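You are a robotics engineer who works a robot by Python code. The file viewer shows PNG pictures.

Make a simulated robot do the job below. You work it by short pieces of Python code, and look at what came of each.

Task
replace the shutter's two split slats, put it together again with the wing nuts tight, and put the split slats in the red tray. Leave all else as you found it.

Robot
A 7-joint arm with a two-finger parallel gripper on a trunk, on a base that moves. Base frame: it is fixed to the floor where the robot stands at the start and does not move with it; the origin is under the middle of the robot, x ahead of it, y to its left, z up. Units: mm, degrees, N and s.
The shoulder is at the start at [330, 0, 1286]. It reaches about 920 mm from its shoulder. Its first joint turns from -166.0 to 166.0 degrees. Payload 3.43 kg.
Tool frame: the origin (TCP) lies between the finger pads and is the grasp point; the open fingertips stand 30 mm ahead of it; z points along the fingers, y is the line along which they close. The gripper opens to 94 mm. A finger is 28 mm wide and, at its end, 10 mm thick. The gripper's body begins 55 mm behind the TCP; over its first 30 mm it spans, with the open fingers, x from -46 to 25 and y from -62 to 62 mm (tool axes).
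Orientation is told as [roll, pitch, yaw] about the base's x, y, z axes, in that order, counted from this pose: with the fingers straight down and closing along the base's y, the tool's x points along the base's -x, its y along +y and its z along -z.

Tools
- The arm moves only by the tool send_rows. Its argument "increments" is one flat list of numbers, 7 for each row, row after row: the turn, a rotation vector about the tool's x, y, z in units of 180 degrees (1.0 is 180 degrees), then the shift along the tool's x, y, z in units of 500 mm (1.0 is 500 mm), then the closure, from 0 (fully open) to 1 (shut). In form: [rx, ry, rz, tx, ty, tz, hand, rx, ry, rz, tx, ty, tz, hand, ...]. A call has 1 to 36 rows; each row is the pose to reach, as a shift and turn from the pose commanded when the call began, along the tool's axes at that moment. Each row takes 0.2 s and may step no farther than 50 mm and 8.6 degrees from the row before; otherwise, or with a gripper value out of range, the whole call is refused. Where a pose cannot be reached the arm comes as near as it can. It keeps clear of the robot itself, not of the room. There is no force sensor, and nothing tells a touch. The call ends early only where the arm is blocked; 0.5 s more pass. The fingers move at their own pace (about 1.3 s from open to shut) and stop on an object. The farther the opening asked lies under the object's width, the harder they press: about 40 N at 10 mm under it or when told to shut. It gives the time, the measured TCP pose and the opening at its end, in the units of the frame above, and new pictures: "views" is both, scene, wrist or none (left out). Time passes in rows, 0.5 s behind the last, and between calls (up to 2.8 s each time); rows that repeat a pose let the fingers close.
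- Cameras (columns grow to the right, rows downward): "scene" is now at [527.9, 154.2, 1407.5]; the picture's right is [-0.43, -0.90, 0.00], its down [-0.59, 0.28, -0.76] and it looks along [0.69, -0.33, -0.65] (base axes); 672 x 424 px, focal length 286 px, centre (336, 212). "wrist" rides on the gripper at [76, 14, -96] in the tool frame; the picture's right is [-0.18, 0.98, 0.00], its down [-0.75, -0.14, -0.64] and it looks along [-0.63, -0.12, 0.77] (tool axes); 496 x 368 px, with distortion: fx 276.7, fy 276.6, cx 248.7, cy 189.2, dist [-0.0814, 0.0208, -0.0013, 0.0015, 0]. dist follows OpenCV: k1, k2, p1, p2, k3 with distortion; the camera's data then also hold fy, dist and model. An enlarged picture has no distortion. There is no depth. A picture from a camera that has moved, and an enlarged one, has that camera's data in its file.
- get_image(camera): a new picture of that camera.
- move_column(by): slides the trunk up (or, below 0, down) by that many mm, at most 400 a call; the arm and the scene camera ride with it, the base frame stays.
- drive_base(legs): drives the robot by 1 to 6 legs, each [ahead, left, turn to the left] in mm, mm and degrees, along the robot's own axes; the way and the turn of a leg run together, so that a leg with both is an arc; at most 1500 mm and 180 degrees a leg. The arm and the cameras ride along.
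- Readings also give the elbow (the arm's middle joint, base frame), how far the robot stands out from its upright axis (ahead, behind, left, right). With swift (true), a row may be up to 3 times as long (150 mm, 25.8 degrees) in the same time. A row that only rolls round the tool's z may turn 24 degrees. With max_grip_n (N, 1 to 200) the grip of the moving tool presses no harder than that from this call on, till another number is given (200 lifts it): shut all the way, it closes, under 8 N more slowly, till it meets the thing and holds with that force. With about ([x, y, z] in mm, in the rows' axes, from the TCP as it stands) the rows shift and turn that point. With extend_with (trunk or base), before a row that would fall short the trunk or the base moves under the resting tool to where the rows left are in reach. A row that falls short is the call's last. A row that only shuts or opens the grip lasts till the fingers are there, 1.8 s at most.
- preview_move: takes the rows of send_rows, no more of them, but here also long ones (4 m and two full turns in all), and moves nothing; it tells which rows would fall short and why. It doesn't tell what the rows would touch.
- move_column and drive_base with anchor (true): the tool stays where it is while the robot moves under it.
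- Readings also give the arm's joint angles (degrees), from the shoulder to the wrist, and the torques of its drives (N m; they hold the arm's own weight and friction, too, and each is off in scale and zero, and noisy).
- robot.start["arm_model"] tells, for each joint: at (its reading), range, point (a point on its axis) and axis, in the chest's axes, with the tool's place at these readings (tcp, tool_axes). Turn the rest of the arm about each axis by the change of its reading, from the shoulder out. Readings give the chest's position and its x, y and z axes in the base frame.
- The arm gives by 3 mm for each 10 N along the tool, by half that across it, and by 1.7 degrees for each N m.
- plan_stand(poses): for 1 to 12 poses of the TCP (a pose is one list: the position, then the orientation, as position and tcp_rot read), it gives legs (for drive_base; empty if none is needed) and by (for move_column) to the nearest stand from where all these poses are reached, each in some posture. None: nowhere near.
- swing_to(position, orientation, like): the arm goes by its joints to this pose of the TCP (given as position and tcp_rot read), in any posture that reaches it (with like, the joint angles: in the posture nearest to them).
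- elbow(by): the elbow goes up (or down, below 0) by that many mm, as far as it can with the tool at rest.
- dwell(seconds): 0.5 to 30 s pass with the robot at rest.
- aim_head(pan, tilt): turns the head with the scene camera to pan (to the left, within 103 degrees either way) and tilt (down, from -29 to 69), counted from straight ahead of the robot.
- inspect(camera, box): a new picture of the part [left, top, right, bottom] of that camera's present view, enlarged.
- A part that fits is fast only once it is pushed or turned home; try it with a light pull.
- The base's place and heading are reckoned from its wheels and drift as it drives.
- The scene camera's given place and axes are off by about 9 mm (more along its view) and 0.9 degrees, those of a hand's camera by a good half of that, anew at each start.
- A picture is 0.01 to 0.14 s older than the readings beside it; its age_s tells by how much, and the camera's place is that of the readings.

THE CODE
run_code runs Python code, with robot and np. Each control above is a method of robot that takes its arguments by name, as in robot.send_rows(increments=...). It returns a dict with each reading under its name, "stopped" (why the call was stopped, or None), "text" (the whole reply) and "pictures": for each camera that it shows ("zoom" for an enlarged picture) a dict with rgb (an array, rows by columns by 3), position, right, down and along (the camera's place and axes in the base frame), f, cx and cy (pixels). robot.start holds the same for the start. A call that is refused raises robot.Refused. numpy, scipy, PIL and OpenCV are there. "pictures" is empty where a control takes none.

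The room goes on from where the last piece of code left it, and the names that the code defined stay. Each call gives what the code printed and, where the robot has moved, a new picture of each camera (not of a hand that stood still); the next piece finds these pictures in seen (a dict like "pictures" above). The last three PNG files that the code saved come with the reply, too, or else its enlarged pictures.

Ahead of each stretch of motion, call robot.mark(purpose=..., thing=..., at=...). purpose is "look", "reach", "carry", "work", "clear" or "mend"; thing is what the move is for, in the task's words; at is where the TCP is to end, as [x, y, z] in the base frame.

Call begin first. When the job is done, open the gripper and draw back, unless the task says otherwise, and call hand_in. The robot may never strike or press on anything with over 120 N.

Request:
begin()

```text
The code runs in /workdir/runs/start0.
clock: 0.0
position: [583.2, -323.5, 1156.8]
tcp_rot: [0.0, 0.0, 0.1]
opening: 94.0
joint angles: [-3.3, 95.0, 82.1, 108.8, -97.4, -95.8, -106.3]
joint torques: [1.73, 15.69, -8.33, -0.71, -1.07, -0.07, 0.34]
elbow: [698.9, -18.0, 1324.0]
trunk travel left (down, up): [-481.0, 129.0]
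robot x, y, heading: [-1.1, -0.1, -0.0]
stands out: [767.0, 450.0, 337.0, 384.0]
chest position: [329.7, -0.4, 1284.7]
chest axes: [[1.0, 0.0, -0.0002], [0.0, 1.0, 0.0], [0.0002, 0.0, 1.0]]
head pan, tilt: [-25.5, 40.4]
at 0 s; pictures: scene, wrist
```

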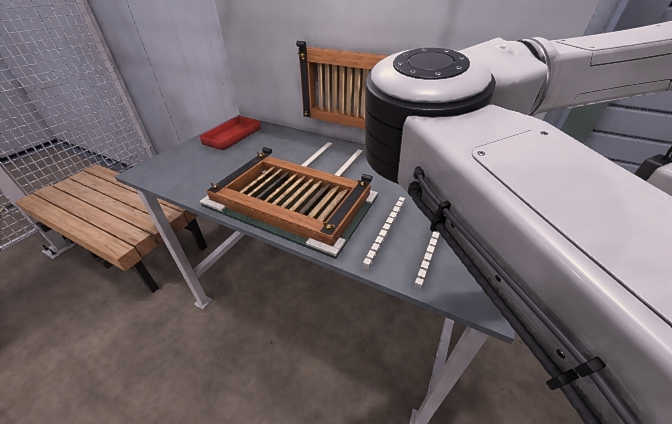

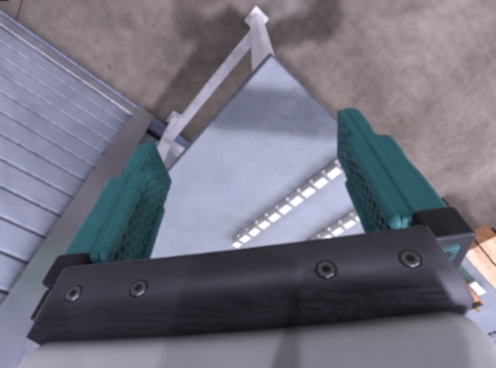

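```python
from PIL import Image
import json
def save(p,name,scale=1):
    im=Image.fromarray(p['rgb'])
    if scale!=1: im=im.resize((int(im.width*scale),int(im.height*scale)),Image.LANCZOS)
    im.save(name)
s=robot.start
print({k:v for k,v in s.items() if k not in('pictures',)})
print({k:v for k,v in s['pictures']['scene'].items() if k!='rgb'})
z1=robot.inspect(camera='scene',box=[190,130,400,270]); save(z1['pictures']['zoom'],'z1.png')
print(z1['text'])
z2=robot.inspect(camera='scene',box=[280,30,400,140]); save(z2['pictures']['zoom'],'z2.png')
z3=robot.inspect(camera='scene',box=[340,180,480,300]); save(z3['pictures']['zoom'],'z3.png')
```

```text
{'stopped': None, 'text': 'clock: 0.0\nposition: [583.2, -323.5, 1156.8]\ntcp_rot: [0.0, 0.0, 0.1]\nopening: 94.0\njoint angles: [-3.3, 95.0, 82.1, 108.8, -97.4, -95.8, -106.3]\njoint torques: [1.73, 15.69, -8.33, -0.71, -1.07, -0.07, 0.34]\nelbow: [698.9, -18.0, 1324.0]\ntrunk travel left (down, up): [-481.0, 129.0]\nrobot x, y, heading: [-1.1, -0.1, -0.0]\nstands out: [767.0, 450.0, 337.0, 384.0]\nchest position: [329.7, -0.4, 1284.7]\nchest axes: [[1.0, 0.0, -0.0002], [0.0, 1.0, 0.0], [0.0002, 0.0, 1.0]]\nhead pan, tilt: [-25.5, 40.4]', 'clock': 0.0, 'position': [583.2, -323.5, 1156.8], 'tcp_rot': [0.0, 0.0, 0.1], 'opening': 94.0, 'joint angles': [-3.3, 95.0, 82.1, 108.8, -97.4, -95.8, -106.3], 'joint torques': [1.73, 15.69, -8.33, -0.71, -1.07, -0.07, 0.34], 'elbow': [698.9, -18.0, 1324.0], 'trunk travel left (down, up)': [-481.0, 129.0], 'robot x, y, heading': [-1.1, -0.1, -0.0], 'stands out': [767.0, 450.0, 337.0, 384.0], 'chest position': [329.7, -0.4, 1284.7], 'chest axes': [[1.0, 0.0, -0.0002], [0.0, 1.0, 0.0], [0.0002, 0.0, 1.0]], 'head pan, tilt': [-25.5, 40.4], 'arm_model': {'at': [-3.27, 95.04, 82.1, 108.8, -97.35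, -95.82, -106.27], 'range': [[-164.0, 164.0], [-66.0, 124.0], [-147.0, 147.0], [2.0, 147.0], [-164.0, 164.0], [-115.0, 115.0], [-172.0, 172.0]], 'point': [[-0.3, 0.0, 100.3], [-0.3, 0.0, 0.3], [110.4, 6.4, 10.1], [370.4, -16.0, 38.1], [376.9, -126.5, 53.5], [252.5, -322.1, 76.2], [252.5, -322.1, 6.2]], 'axis': [[0.0002, 0.0, -1.0], [0.057, -0.9984, 0.0], [0.9945, 0.0568, 0.088], [0.0949, -0.1323, -0.9867], [-0.2786, -0.9551, 0.1013], [-0.96, 0.28, -0.0002], [0.0002, 0.0, -1.0]], 'slides': [False, False, False, False, False, False, False], 'tcp': [252.6, -322.1, -128.8], 'tool_axes': [[-1.0, -0.0001, -0.0002], [-0.0001, 1.0, 0.0], [0.0002, 0.0, -1.0]]}}
{'position': array([ 527.9,  154.2, 1407.5]), 'right': array([-4.302e-01, -9.027e-01,  1.000e-04]), 'down': array([-0.5854,  0.2789, -0.7613]), 'along': array([ 0.6872, -0.3275, -0.6484]), 'f': 286.4, 'cx': 336.0, 'cy': 212.0, 'age_s': 0.029}
3.03 times; it has an f, cx and cy of its own
at 0 s; pictures: z1.png, z2.png, z3.png
```

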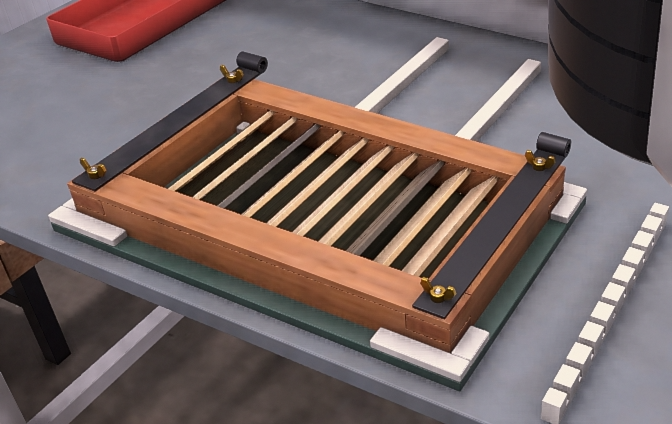

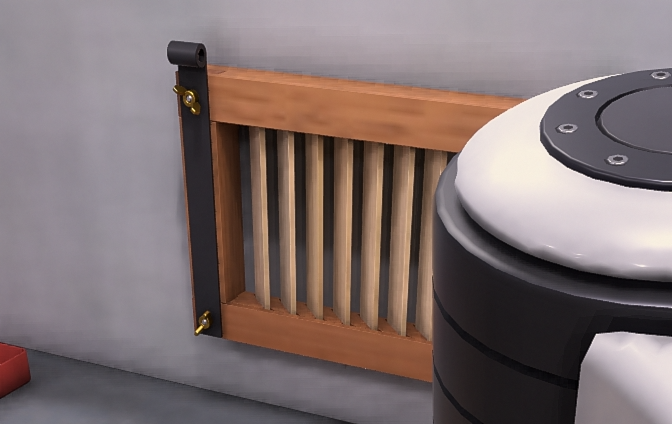

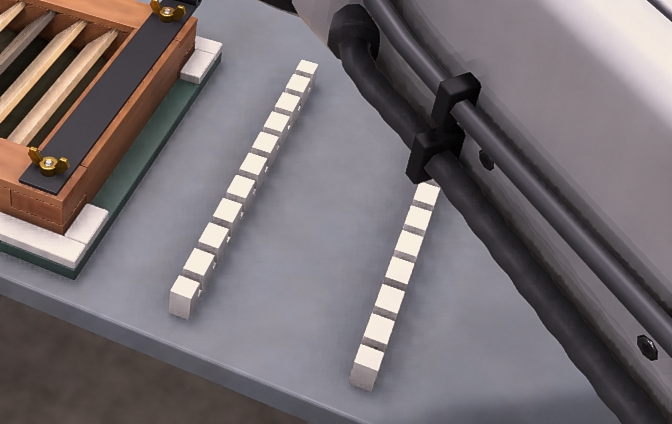

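```python
def zoom(box,name,cam='scene',scale=1.5):
    z=robot.inspect(camera=cam,box=box); p=z['pictures']['zoom']; save(p,name,scale); return p
Z={}
Z['a']=zoom([195,140,307,211],'z1.png')
Z['b']=zoom([280,165,392,256],'z2.png')
Z['c']=zoom([190,105,380,200],'z3.png')
```

```text
at 0 s; pictures: z1.png, z2.png, z3.png
```

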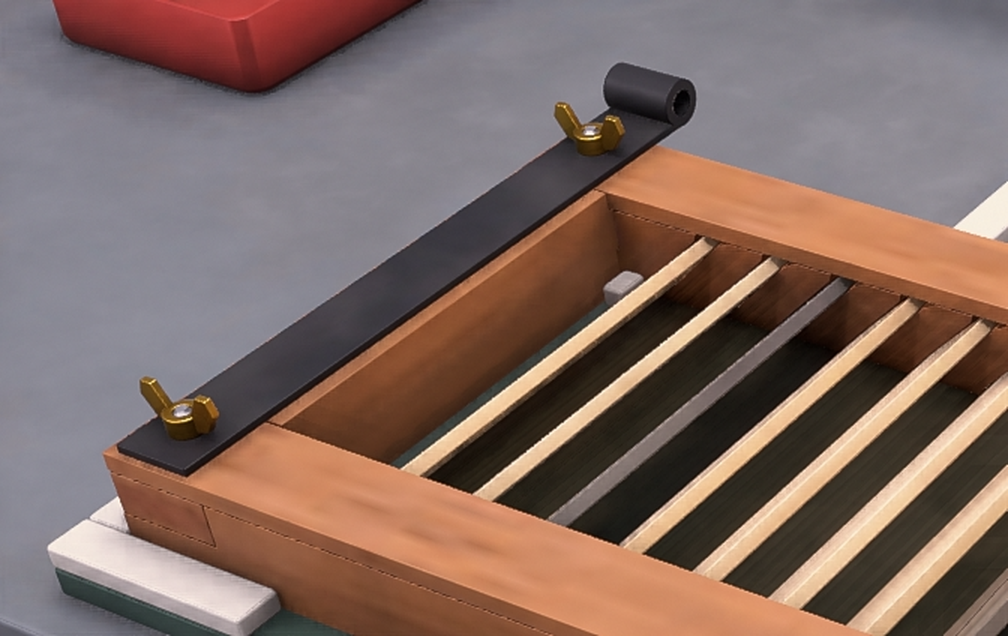

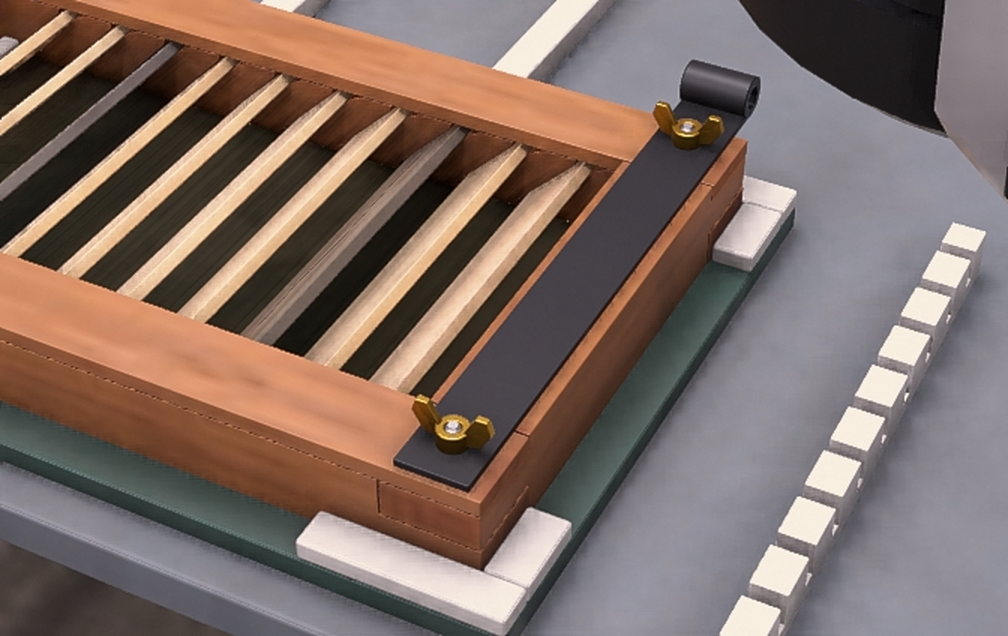

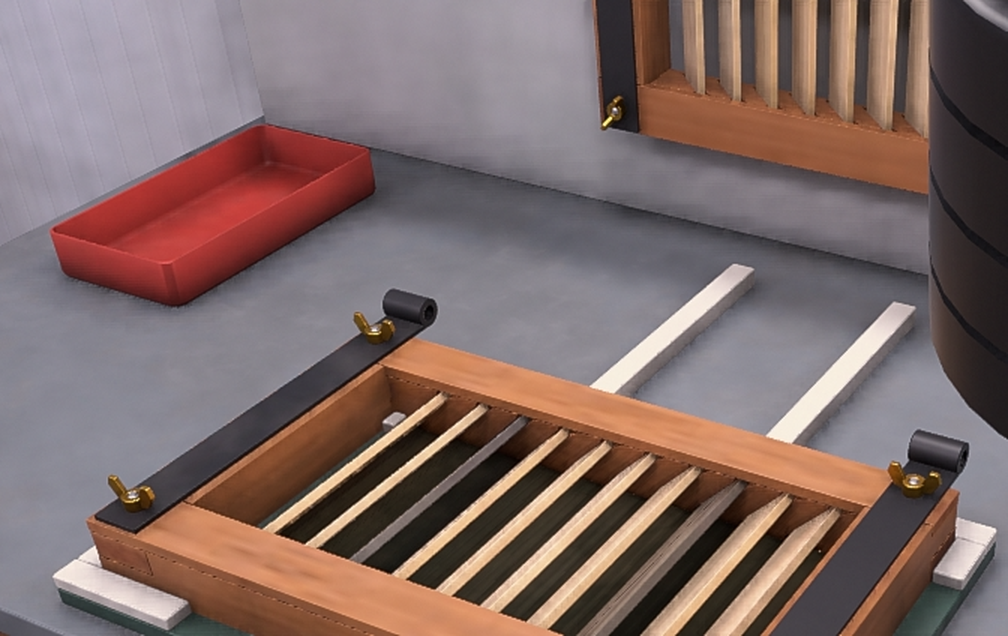

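```python
import cv2
from scipy.spatial.transform import Rotation as Rot
np.set_printoptions(precision=1,suppress=True,linewidth=160)
def ray(p,u,v):
    if 'dist' in p and p['dist'] is not None:
        K=np.array([[p['f'],0,p['cx']],[0,p.get('fy',p['f']),p['cy']],[0,0,1]])
        x,y=cv2.undistortPoints(np.array([[[u,v]]],float),K,np.array(p['dist'],float))[0,0]
    else:
        x,y=(u-p['cx'])/p['f'],(v-p['cy'])/p['f']
    d=np.array(p['along'])+x*np.array(p['right'])+y*np.array(p['down'])
    return np.array(p['position'],float),d/np.linalg.norm(d)
def onz(p,u,v,z):
    o,d=ray(p,u,v); return o+d*(z-o[2])/d[2]
def proj(p,X):
    X=np.atleast_2d(X)-np.array(p['position'])
    c=np.c_[X@np.array(p['right']),X@np.array(p['down']),X@np.array(p['along'])]
    if 'dist' in p and p['dist'] is not None:
        K=np.array([[p['f'],0,p['cx']],[0,p.get('fy',p['f']),p['cy']],[0,0,1]])
        return cv2.projectPoints(c,np.zeros(3),np.zeros(3),K,np.array(p['dist'],float))[0][:,0]
    return np.c_[p['cx']+p['f']*c[:,0]/c[:,2],p['cy']+p['f']*c[:,1]/c[:,2]]
def tri(*obs):
    A=np.zeros((3,3));b=np.zeros(3);rs=[]
    for p,u,v in obs:
        o,d=ray(p,u,v);M=np.eye(3)-np.outer(d,d);A+=M;b+=M@o;rs.append((o,M))
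    X=np.linalg.solve(A,b)
    return X,[round(float(np.linalg.norm(M@(X-o))),1) for o,M in rs]
S0=s['pictures']['scene'];W0=s['pictures']['wrist']
print({k:v for k,v in W0.items() if k!='rgb'})
print(tri((S0,514,338),(W0,271,54)))
Z['w']=zoom([200,120,496,340],'z1.png','wrist')
Z['r']=zoom([400,230,560,380],'z2.png')
Z['r2']=zoom([500,0,672,200],'z3.png')
```

```text
{'position': array([ 506.8, -307.6, 1253.1]), 'right': array([ 0.2,  1. , -0. ]), 'down': array([ 0.8, -0.1,  0.6]), 'along': array([ 0.6, -0.1, -0.8]), 'f': 276.7, 'cx': 248.7, 'cy': 189.2, 'fy': 276.6, 'dist': array([-0.1,  0. , -0. ,  0. ,  0. ]), 'model': 'radial', 'age_s': 0.047}
(array([ 618.3, -295.5,  828.2]), [5.2, 5.2])
at 0 s; pictures: z1.png, z2.png, z3.png
```

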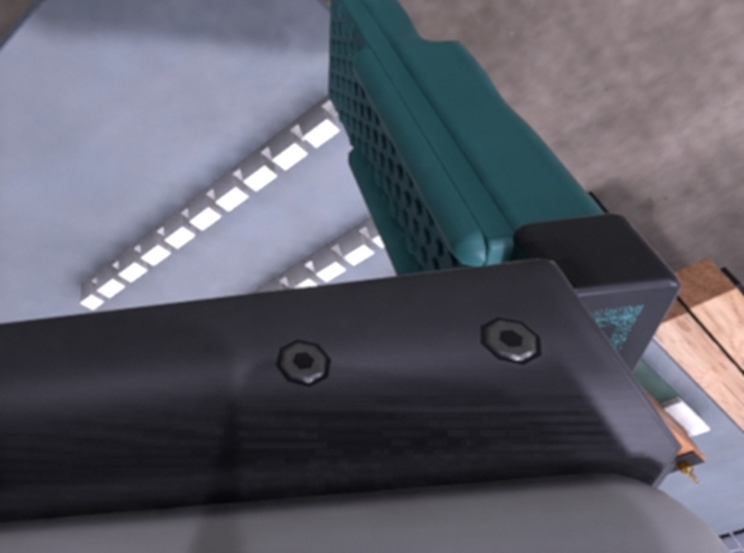

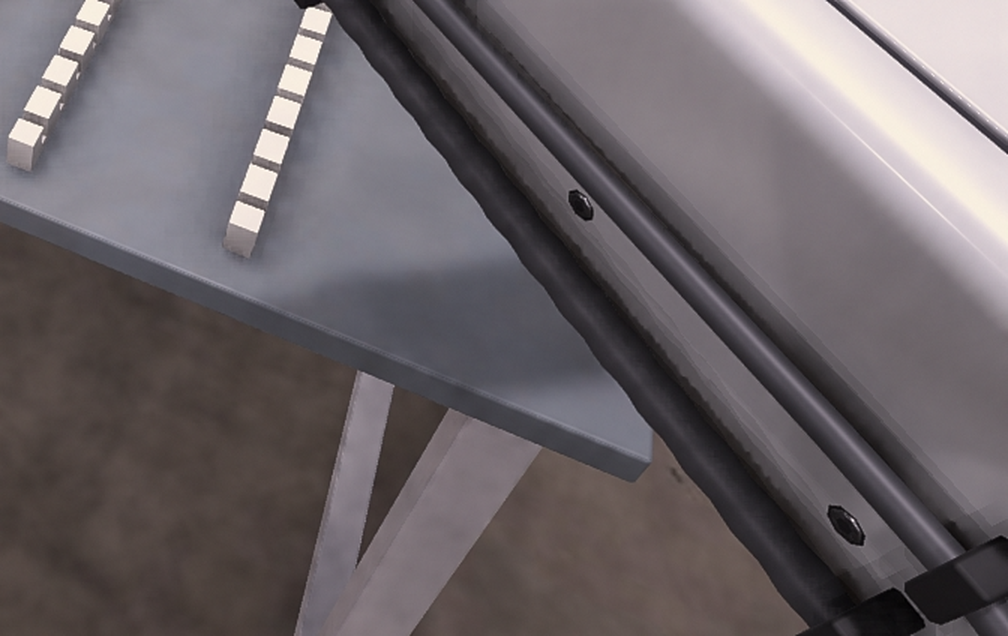

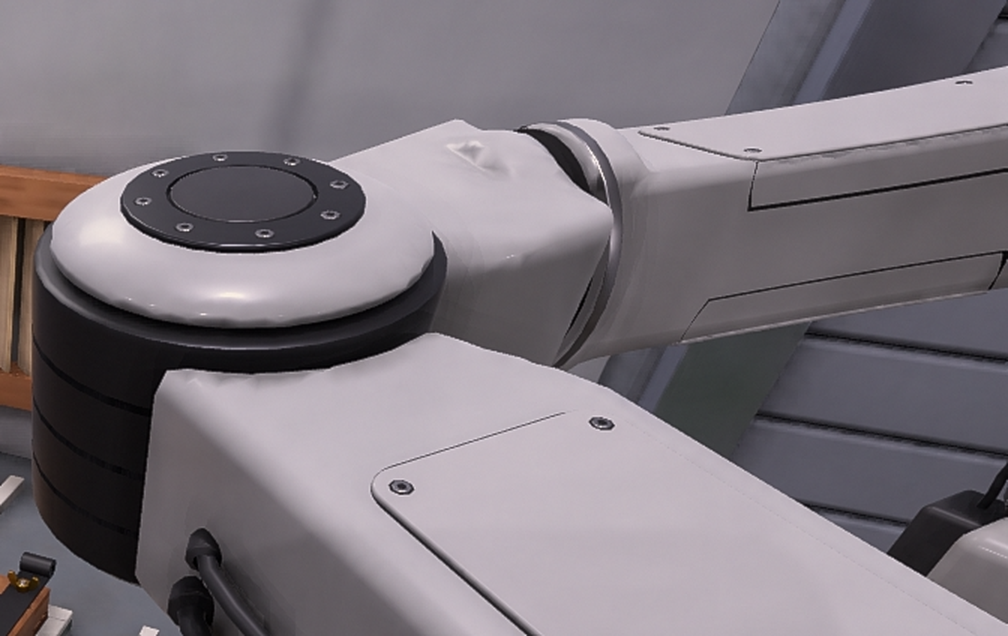

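```python
zt=828
for n,(u,v) in dict(tabNR=(514,338),tabNL=(116,177),tabFL=(240,115),comb1n=(366,269),comb1f=(402,203),comb2n=(418,289),
   matNR=(336,257),matNL=(200,205),matFR=(378,196),tray1=(223,150),tray2=(261,128),bar1=(330,145),bar2=(361,153)).items():
    print(n,onz(S0,u,v,zt))
def topview(p,z,x0,x1,y0,y1,res=1.0,ang=0,org=(0,0)):
    # image up = +a (ang direction), image left = +b
    a=np.arange(x1,x0,-res);b=np.arange(y1,y0,-res)
    A,B=np.meshgrid(a,b,indexing='ij')
    c,sn=np.cos(np.radians(ang)),np.sin(np.radians(ang))
    X=np.c_[org[0]+c*A.ravel()-sn*B.ravel(),org[1]+sn*A.ravel()+c*B.ravel(),np.full(A.size,z)]
    uv=proj(p,X).reshape(A.shape+(2,)).astype(np.float32)
    return cv2.remap(p['rgb'],uv[...,0],uv[...,1],cv2.INTER_CUBIC)
Image.fromarray(topview(S0,zt,500,1900,-900,900,2)).save('z1.png')
```

```text
tabNR [ 623.5 -297.2  828. ]
tabNL [1664.3  500.4  828. ]
tabFL [2055.6  -22.9  828. ]
comb1n [ 908.7 -111.4  828. ]
comb1f [1090.7 -350.9  828. ]
comb2n [ 804.1 -192.9  828. ]
matNR [977.  -59.8 828. ]
matNL [1361.3  241.   828. ]
matFR [1156.1 -300.6  828. ]
tray1 [1706.5  116.2  828. ]
tray2 [1852.2  -81.5  828. ]
bar1 [1554.5 -306.4  828. ]
bar2 [1435.9 -392.5  828. ]
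at 0 s; pictures: z1.png
```

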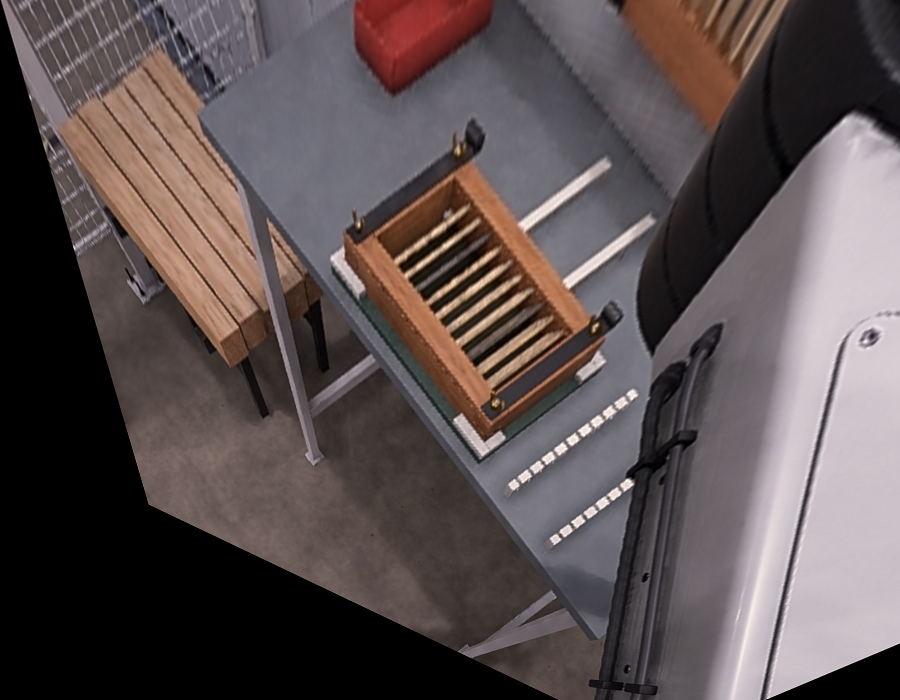

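```python
for n,(u,v) in dict(benchfoot=(155,290),benchfoot2=(204,247),tableleg=(203,303),tablelegR=(415,422),post=(57,250)).items():
    print(n,onz(S0,u,v,0))
for z in (400,450,500):
    print(z,[onz(S0,u,v,z)[:2] for u,v in [(119,256),(15,201),(99,166)]])
ang=np.degrees(np.arctan2(500.4+297.2,1664.3-623.5))-90
print(ang)
a=np.array([np.cos(np.radians(ang)),np.sin(np.radians(ang))]);b=np.array([-a[1],a[0]])
O=np.array([623.5,-297.2])
def T(X): return np.array([(X[:2]-O)@a,(X[:2]-O)@b])
for n,(u,v,z) in dict(tabFL=(240,115,zt),comb1n=(366,269,zt),comb1f=(402,203,zt),comb2n=(418,289,zt),
   matNR=(336,257,zt),matNL=(200,205,zt),matFR=(378,196,zt),tray1=(223,150,zt),tray2=(261,128,zt),tray3=(201,143,zt),bar1=(330,145,zt),bar2=(361,153,zt),benchfoot=(155,290,0),tableleg=(203,303,0),tablelegR=(415,422,0),bench=(119,256,450),bench2=(15,201,450)).items():
    print(n,T(onz(S0,u,v,z)))
print('robot',T(np.array([0,0.])))
```

```text
benchfoot [1843.   678.8    0. ]
benchfoot2 [2072.9  387.     0. ]
tableleg [1636.   439.3    0. ]
tablelegR [ 690.4 -279.7    0. ]
post [2459.5 1260.1    0. ]
400 [array([1743.1,  679.8]), array([2466.9, 1250. ]), array([2705.3,  871.6])]
450 [array([1682.8,  653.7]), array([2370.7, 1195.6]), array([2597.2,  836. ])]
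500 [array([1622.5,  627.6]), array([2274.5, 1141.2]), array([2489.2,  800.4])]
-52.535841631368584
tabFL [ 653.4 1303.5]
comb1n [ 26.  339.4]
comb1f [326.8 338.2]
comb2n [ 27.1 206.8]
matNR [ 26.6 425. ]
matNL [ 21.6 913. ]
matFR [326.7 420.7]
tray1 [ 330.7 1111.1]
tray2 [ 576.2 1106.5]
tray3 [ 334.6 1241.8]
bar1 [573.6 733.4]
bar2 [569.8 586.9]
benchfoot [ -32.8 1561.6]
tableleg [  31.3 1251.6]
tablelegR [26.8 63.7]
bench [-110.4 1419.2]
bench2 [-122.1 2294.8]
robot [-615.2 -314.1]
at 0 s; pictures: none, as the robot has not moved
```

```python
robot.mark(purpose='look',thing='floor in front of the table',at=[583,-323,1157])
r=robot.aim_head(pan=55,tilt=42)
print(r['text']); print({k:v for k,v in r['pictures']['scene'].items() if k!='rgb'})
```

```text
clock: 1.9
position: [583.2, -323.5, 1156.8]
tcp_rot: [0.0, 0.0, 0.1]
opening: 94.0
joint angles: [-3.3, 95.0, 82.1, 108.8, -97.4, -95.8, -106.3]
joint torques: [1.97, 16.2, -9.16, -0.72, -1.16, -0.11, 0.32]
elbow: [698.9, -18.0, 1324.0]
trunk travel left (down, up): [-481.0, 129.0]
robot x, y, heading: [-1.1, -0.1, -0.0]
stands out: [767.0, 450.0, 337.0, 384.0]
chest position: [329.7, -0.4, 1284.7]
chest axes: [[1.0, 0.0, -0.0002], [0.0, 1.0, 0.0], [0.0002, 0.0, 1.0]]
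head pan, tilt: [54.8, 41.9]
{'position': array([ 496.6,  272.1, 1404.3]), 'right': array([ 0.8, -0.6, -0. ]), 'down': array([-0.4, -0.5, -0.7]), 'along': array([ 0.4,  0.6, -0.7]), 'f': 286.4, 'cx': 336.0, 'cy': 212.0, 'age_s': 0.044}
at 2 s; pictures: scene, wrist
```

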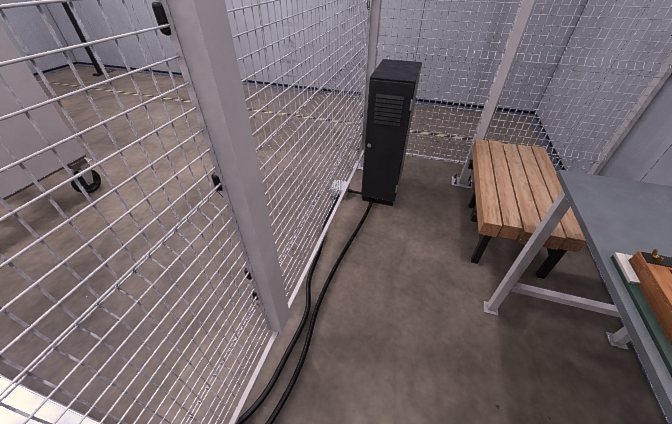

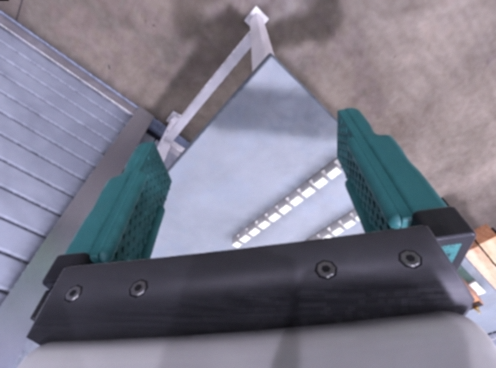

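```python
S1=r['pictures']['scene']
for n,(u,v) in dict(post=(279,331),postb=(290,316),fence1=(237,420),fence2=(346,185),fence3=(362,150),cab1=(270,422),cab2=(312,320),cab3=(335,262),cab4=(369,205),locker=(393,207),tableleg=(491,309),tableleg2=(617,341),benchfoot=(475,261)).items():
    X=onz(S1,u,v,0);print(n,X,T(X))
print(T(onz(S1,556,170,zt)))
Image.fromarray(topview(S1,0,-1500,500,-600,2400,3,ang,O)).save('z1.png')
```

```text
post [648.5 984.8   0. ] [-1002.4   799.6]
postb [ 731.9 1024.1    0. ] [-982.8  889.8]
fence1 [341.1 749.3   0. ] [-1002.4   412.4]
fence2 [1654.5 1774.4    0. ] [-1017.2  2078.4]
fence3 [2118.7 2139.5    0. ] [-1024.6  2669. ]
cab1 [447.7 666.1   0. ] [-871.5  446.4]
cab2 [814.4 939.1   0. ] [-865.2  903.5]
cab3 [1127.  1178.3    0. ] [-864.9 1297.2]
cab4 [1645.7 1472.     0. ] [-782.5 1887.5]
locker [1777.6 1350.8    0. ] [-606.1 1918.5]
tableleg [1626.5  442.6    0. ] [  22.9 1246.1]
tableleg2 [1976.   -11.4    0. ] [ 595.8 1247.3]
benchfoot [1836.8  687.7    0. ] [ -43.8 1562.1]
[ -32.9 1310.1]
at 2 s; pictures: z1.png
```

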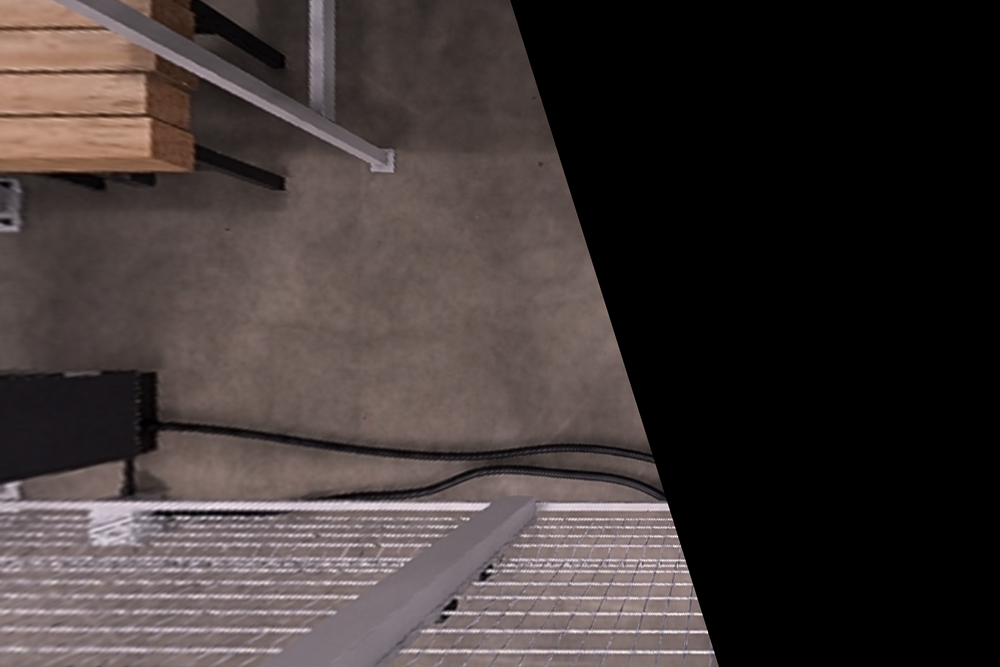

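```python
r=robot.aim_head(pan=103,tilt=60)
S2=r['pictures']['scene'];print({k:v for k,v in S2.items() if k!='rgb'})
Image.fromarray(topview(S2,0,-1700,500,-1200,1500,3,ang,O)).save('z1.png')
```

```text
{'position': array([ 425.6,  267.3, 1377. ]), 'right': array([ 1. ,  0.2, -0. ]), 'down': array([ 0.2, -0.8, -0.5]), 'along': array([-0.1,  0.5, -0.9]), 'f': 286.4, 'cx': 336.0, 'cy': 212.0, 'age_s': 0.045}
at 4 s; pictures: scene, wrist, z1.png
```

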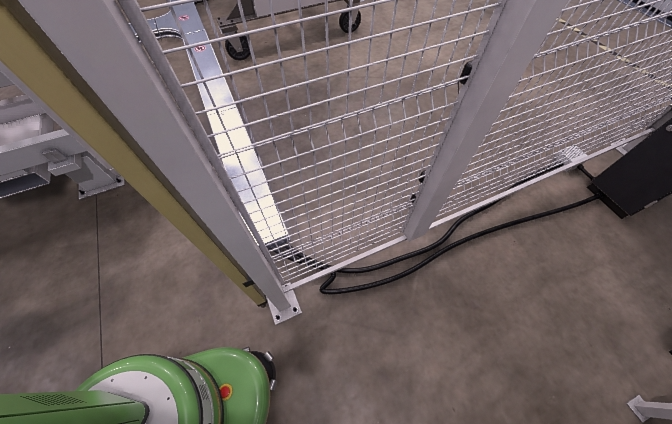

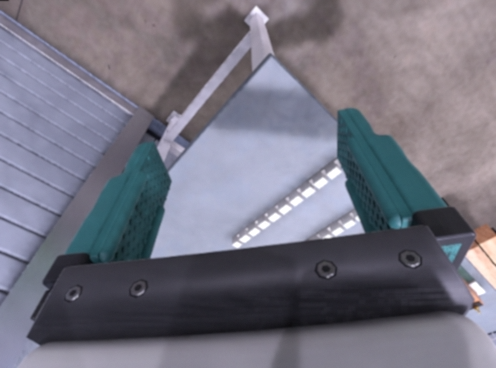

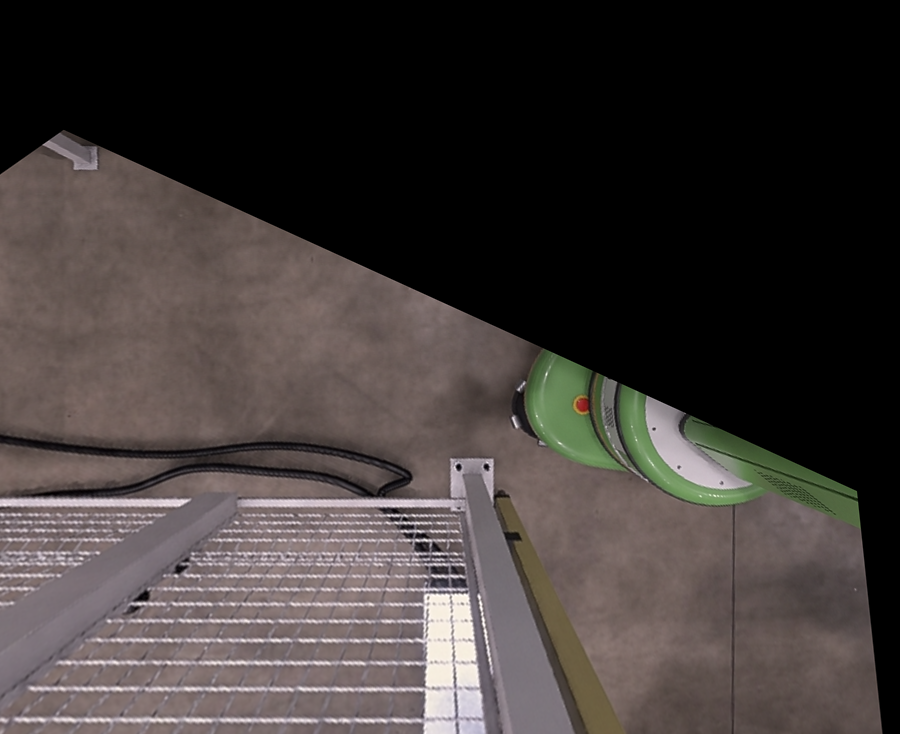

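```python
for z in (0,60,120,200):
    print(z,[onz(S2,u,v,z)[:2] for u,v in [(274,372),(262,352),(230,348),(270,410),(185,356),(140,355),(80,388)]])
for n,(u,v) in dict(p1=(274,324),p2=(301,313),p3=(288,288),cable=(321,292),cable2=(380,283),yel=(262,306),foot=(124,184),foot2=(80,198)).items():
    X=onz(S2,u,v,0);print(n,X,T(X))
Z['base']=zoom([0,270,330,424],'z1.png')
```

```text
0 [array([166.9, 229.8]), array([ 91.3, 290. ]), array([-50.1, 273.6]), array([194.9, 101.2]), array([-226.2,  201. ]), array([-417.1,  161. ]), array([-589. ,   -3.1])]
60 [array([178.2, 231.5]), array([105.9, 289. ]), array([-29.4, 273.3]), array([205. , 108.4]), array([-197.8,  203.9]), array([-380.4,  165.6]), array([-544.8,    8.7])]
120 [array([189.4, 233.1]), array([120.4, 288. ]), array([ -8.7, 273. ]), array([215. , 115.7]), array([-169.4,  206.7]), array([-343.7,  170.2]), array([-500.6,   20.5])]
200 [array([204.5, 235.3]), array([139.8, 286.7]), array([ 19. , 272.6]), array([228.4, 125.3]), array([-131.5,  210.6]), array([-294.7,  176.4]), array([-441.6,   36.2])]
p1 [104.2 410.2   0. ] [-877.4   18.1]
p2 [209.8 483.6   0. ] [-871.4  146.6]
p3 [115.9 580.6   0. ] [-1005.4   131.1]
cable [275.6 597.7   0. ] [-921.9  268.2]
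cable2 [544.1 704.2   0. ] [-843.1  546.1]
yel [ 23.4 472.9   0. ] [-976.2   -7.9]
foot [-1013.6   950.2     0. ] [-1985.9  -540.7]
foot2 [-1201.4   806.3     0. ] [-1985.9  -777.3]
at 4 s; pictures: z1.png
```

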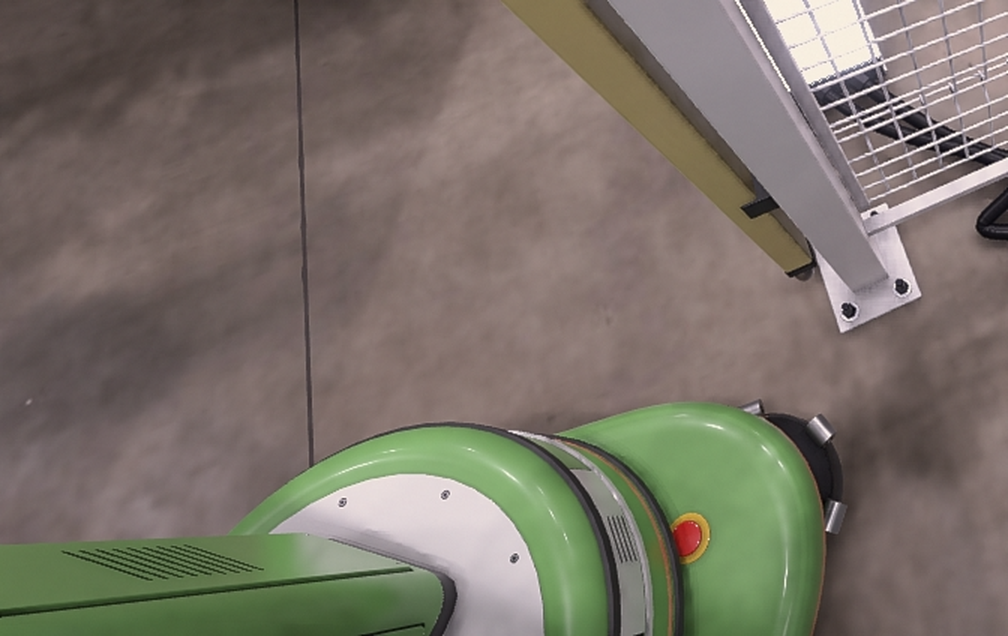

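```python
def R2(d): 
    c,s_=np.cos(np.radians(d)),np.sin(np.radians(d));return np.array([[c,-s_],[s_,c]])
def fromT(t): return O+t[0]*a+t[1]*b
def leg(p0,h0,p1,h1):
    th=h1-h0; ch=R2(-h0)@(np.array(p1)-np.array(p0))
    k=1 if abs(th)<1e-6 else np.sin(np.radians(th/2))/np.radians(th/2)
    d=R2(-th/2)@ch/k
    return [float(d[0]),float(d[1]),float(th)]
p1=fromT([-420,260]);L=leg([-1.1,-0.1],0,p1,-14)
print(p1,L)
robot.mark(purpose='reach',thing='shutter',at=[*(p1+R2(-14)@np.array([583,-323])),1157])
robot.aim_head(pan=-35,tilt=55)
r=robot.drive_base(legs=[L]);print(r['text'])
S3=r['pictures']['scene']
```

```text
[574.4 194.3] [548.8807853915131, 263.75944642005066, -14.0]
clock: 11.2
position: [1054.1, -262.1, 1156.1]
tcp_rot: [0.0, 0.0, -14.3]
opening: 94.0
joint angles: [-3.3, 95.0, 82.1, 108.8, -97.3, -95.8, -106.3]
joint torques: [1.28, 16.57, -8.16, -1.0, -1.11, -0.14, 0.34]
elbow: [1244.7, 0.0, 1323.7]
trunk travel left (down, up): [-481.0, 129.0]
robot x, y, heading: [570.0, 190.0, -14.3]
stands out: [767.0, 450.0, 321.0, 384.0]
chest position: [887.6, 111.1, 1285.2]
chest axes: [[0.9691, -0.2465, 0.0], [0.2465, 0.9691, 0.0001], [0.0, -0.0001, 1.0]]
head pan, tilt: [-35.0, 54.9]
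at 11 s; pictures: scene, wrist
```

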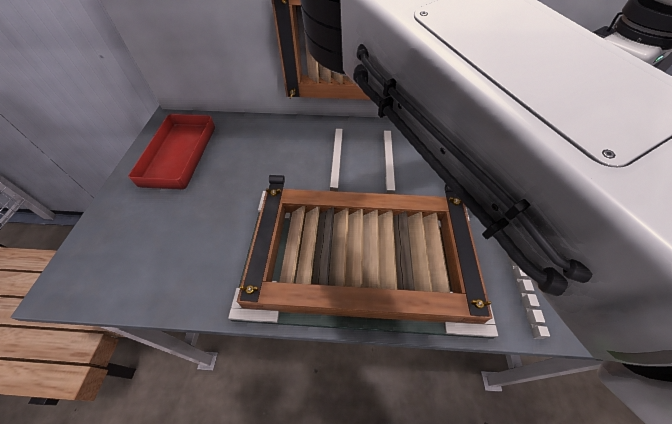

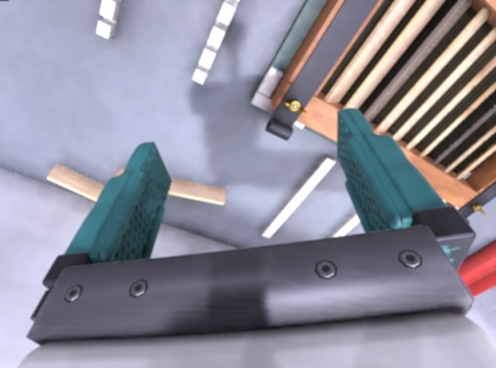

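```python
W3=seen['wrist']
Z['n']=zoom([30,120,250,260],'z1.png','wrist')
Z['c']=zoom([235,50,375,160],'z2.png','wrist')
Z['s']=zoom([220,160,510,345],'z3.png',scale=2)
```

```text
at 11 s; pictures: z1.png, z2.png, z3.png
```

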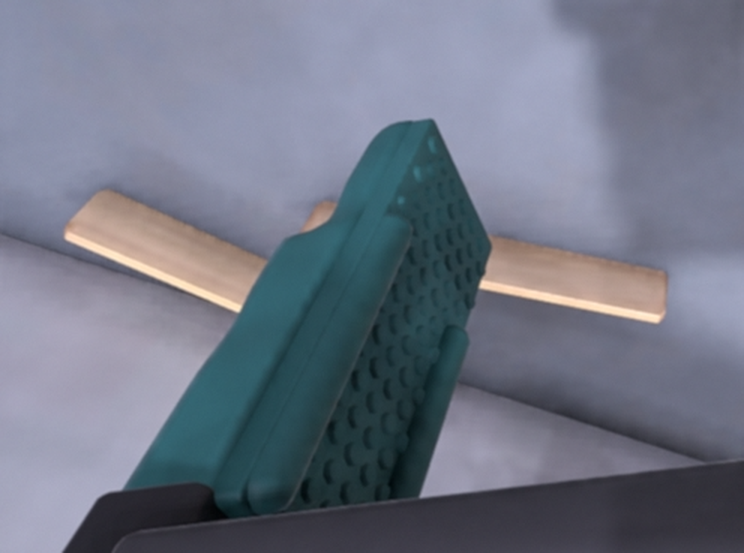

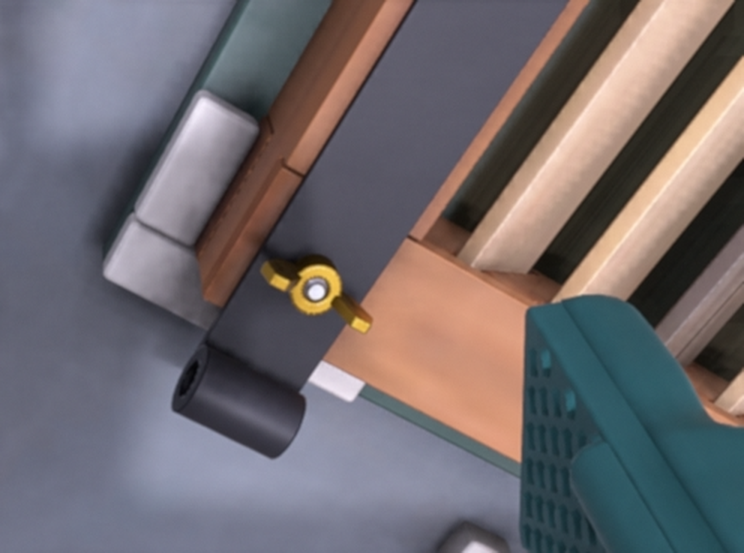

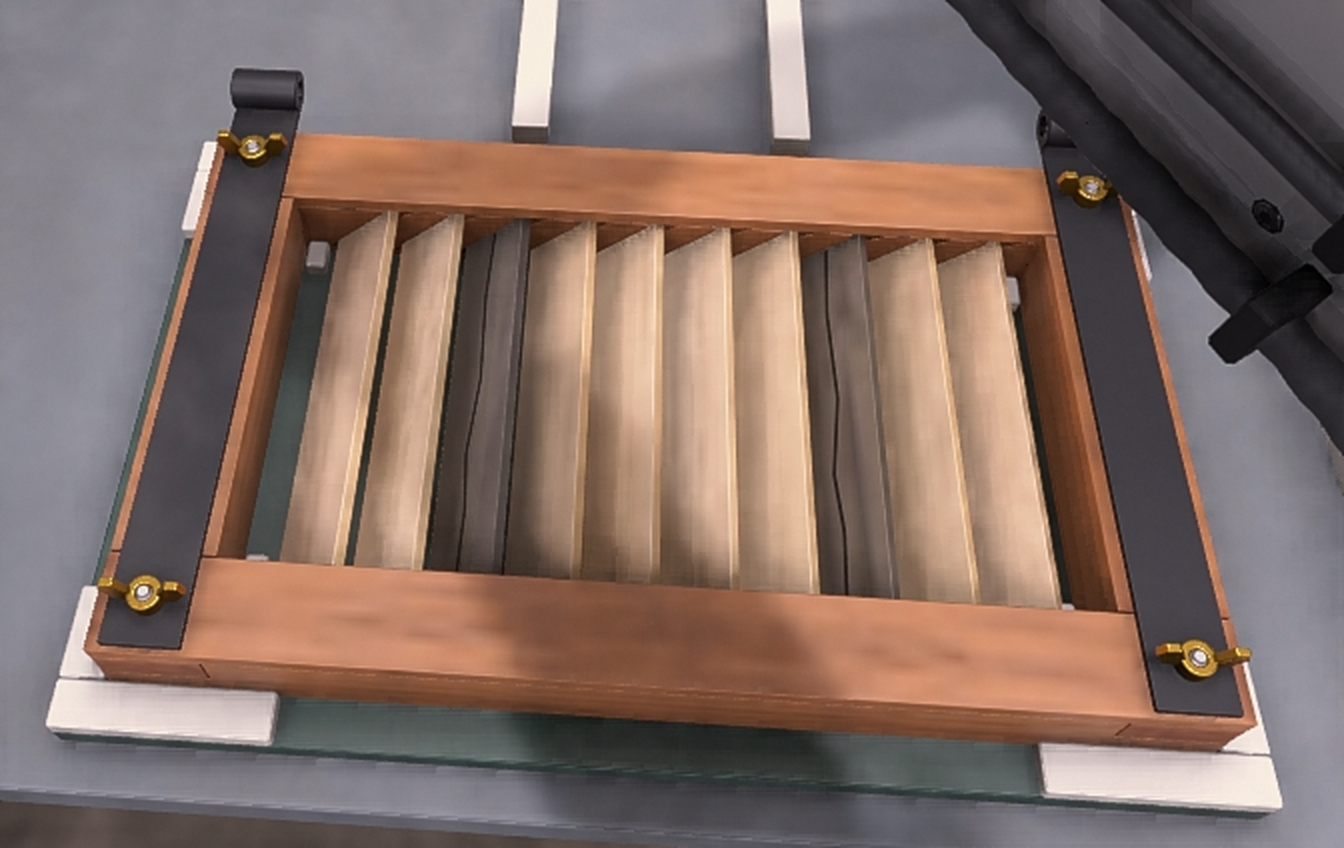

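```python
Z['nl']=zoom([222,255,334,326],'z1.png')
Z['fl']=zoom([250,170,362,241],'z2.png')
Z['nr']=zoom([400,268,512,339],'z3.png')
```

```text
at 11 s; pictures: z1.png, z2.png, z3.png
```

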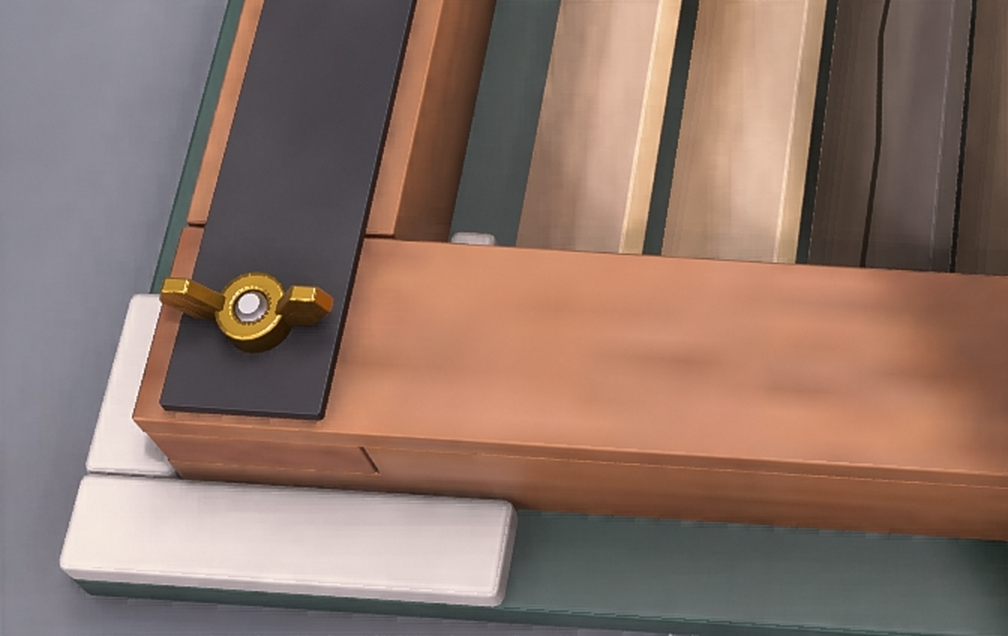

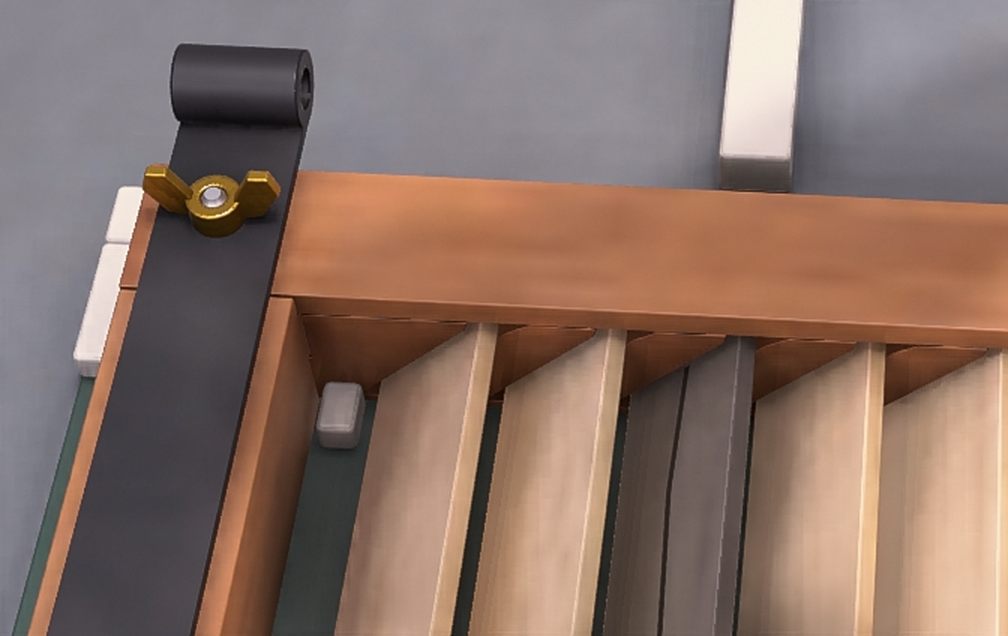

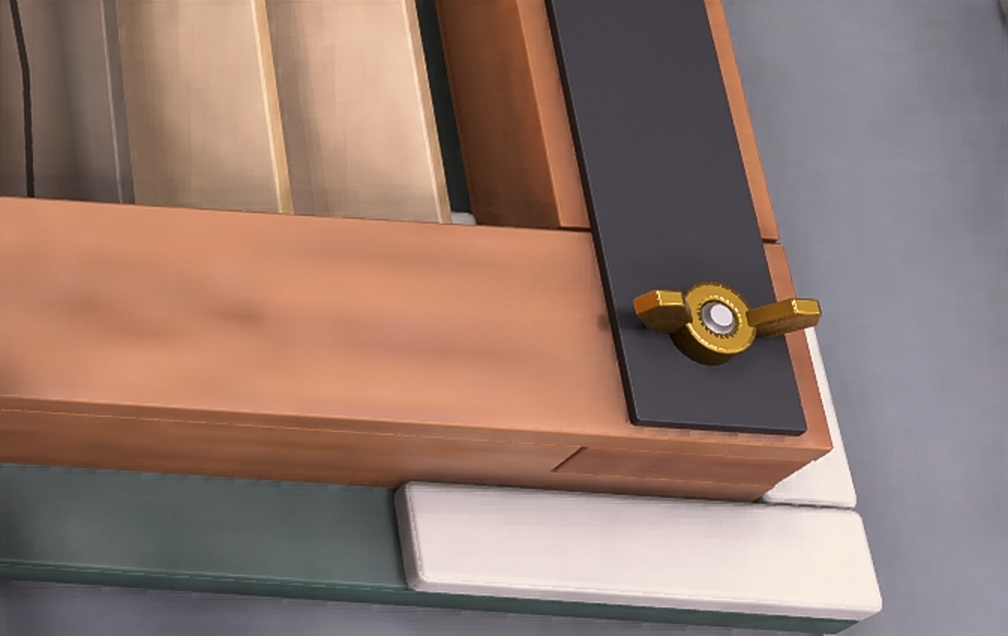

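```python
def zpx(p,u,v,sc=1.5): return (p,u/sc,v/sc)
print({k:v for k,v in Z['c'].items() if k!='rgb'})
# far right nut stud top
X,e=tri(zpx(Z['c'],316,291),zpx(Z['s'],1091,186,2));print('FR',X,T(X),e)
X,e=tri(zpx(Z['b'],689,127),zpx(Z['s'],1091,186,2));print('FR s',X,T(X),e)
X,e=tri(zpx(Z['b'],453,426),zpx(Z['nr'],721,316));print('NR s',X,T(X),e)
X,e=tri(zpx(Z['a'],182,410),zpx(Z['nl'],250,304));print('NL s',X,T(X),e)
X,e=tri(zpx(Z['a'],592,130),zpx(Z['fl'],212,195));print('FL s',X,T(X),e)
X,e=tri((S0,116,177),(S3,11,317));print('tabNL',X,T(X),e)
for z in (828,845):
  for n,(u,v) in dict(A0b=(105,190),A0t=(66,238),A1t=(240,310),B0b=(332,203),B1b=(667,271),B1t=(662,321),Bm=(481,285)).items():
    X=onz(Z['n'],u/1.5,v/1.5,z+(42 if n.endswith('t') or n=='Bm' else 0));print(z,n,T(X))
```

```text
{'position': array([ 983.5, -230.6, 1252.9]), 'right': array([0.4, 0.9, 0. ]), 'down': array([ 0.7, -0.3,  0.6]), 'along': array([ 0.6, -0.3, -0.8]), 'f': 891.5, 'cx': 60.6, 'cy': 462.8, 'age_s': 0.039}
FR [1145.4 -237.6  899.8] [270.1 450.5] [1.4, 1.4]
FR s [1143.2 -228.1  909.3] [261.3 454.6] [0.2, 0.2]
NR s [1013.   -56.5  910.9] [ 45.9 455.6] [0.0, 0.0]
NL s [1321.4  177.4  909.9] [ 47.8 842.6] [1.0, 1.0]
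FL s [1450.1    6.5  909.8] [261.7 840.8] [0.6, 0.6]
tabNL [1654.5  497.3  832.9] [  -3.5 1301.6] [0.1, 0.1]
828 A0b [597.2 135.8]
828 A0t [599.4 137.5]
828 A1t [611.4 229.3]
828 B0b [545.4 254.5]
828 B1b [501.4 450.7]
828 B1t [504.8 451.8]
828 Bm [527.1 348.6]
845 A0b [579.9 143.4]
845 A0t [580.1 145.9]
845 A1t [591.6 233.7]
845 B0b [530.2 257.4]
845 B1b [488.  445.7]
845 B1t [489.7 446.3]
845 Bm [511.1 347.6]
at 11 s; pictures: none, as the robot has not moved
```

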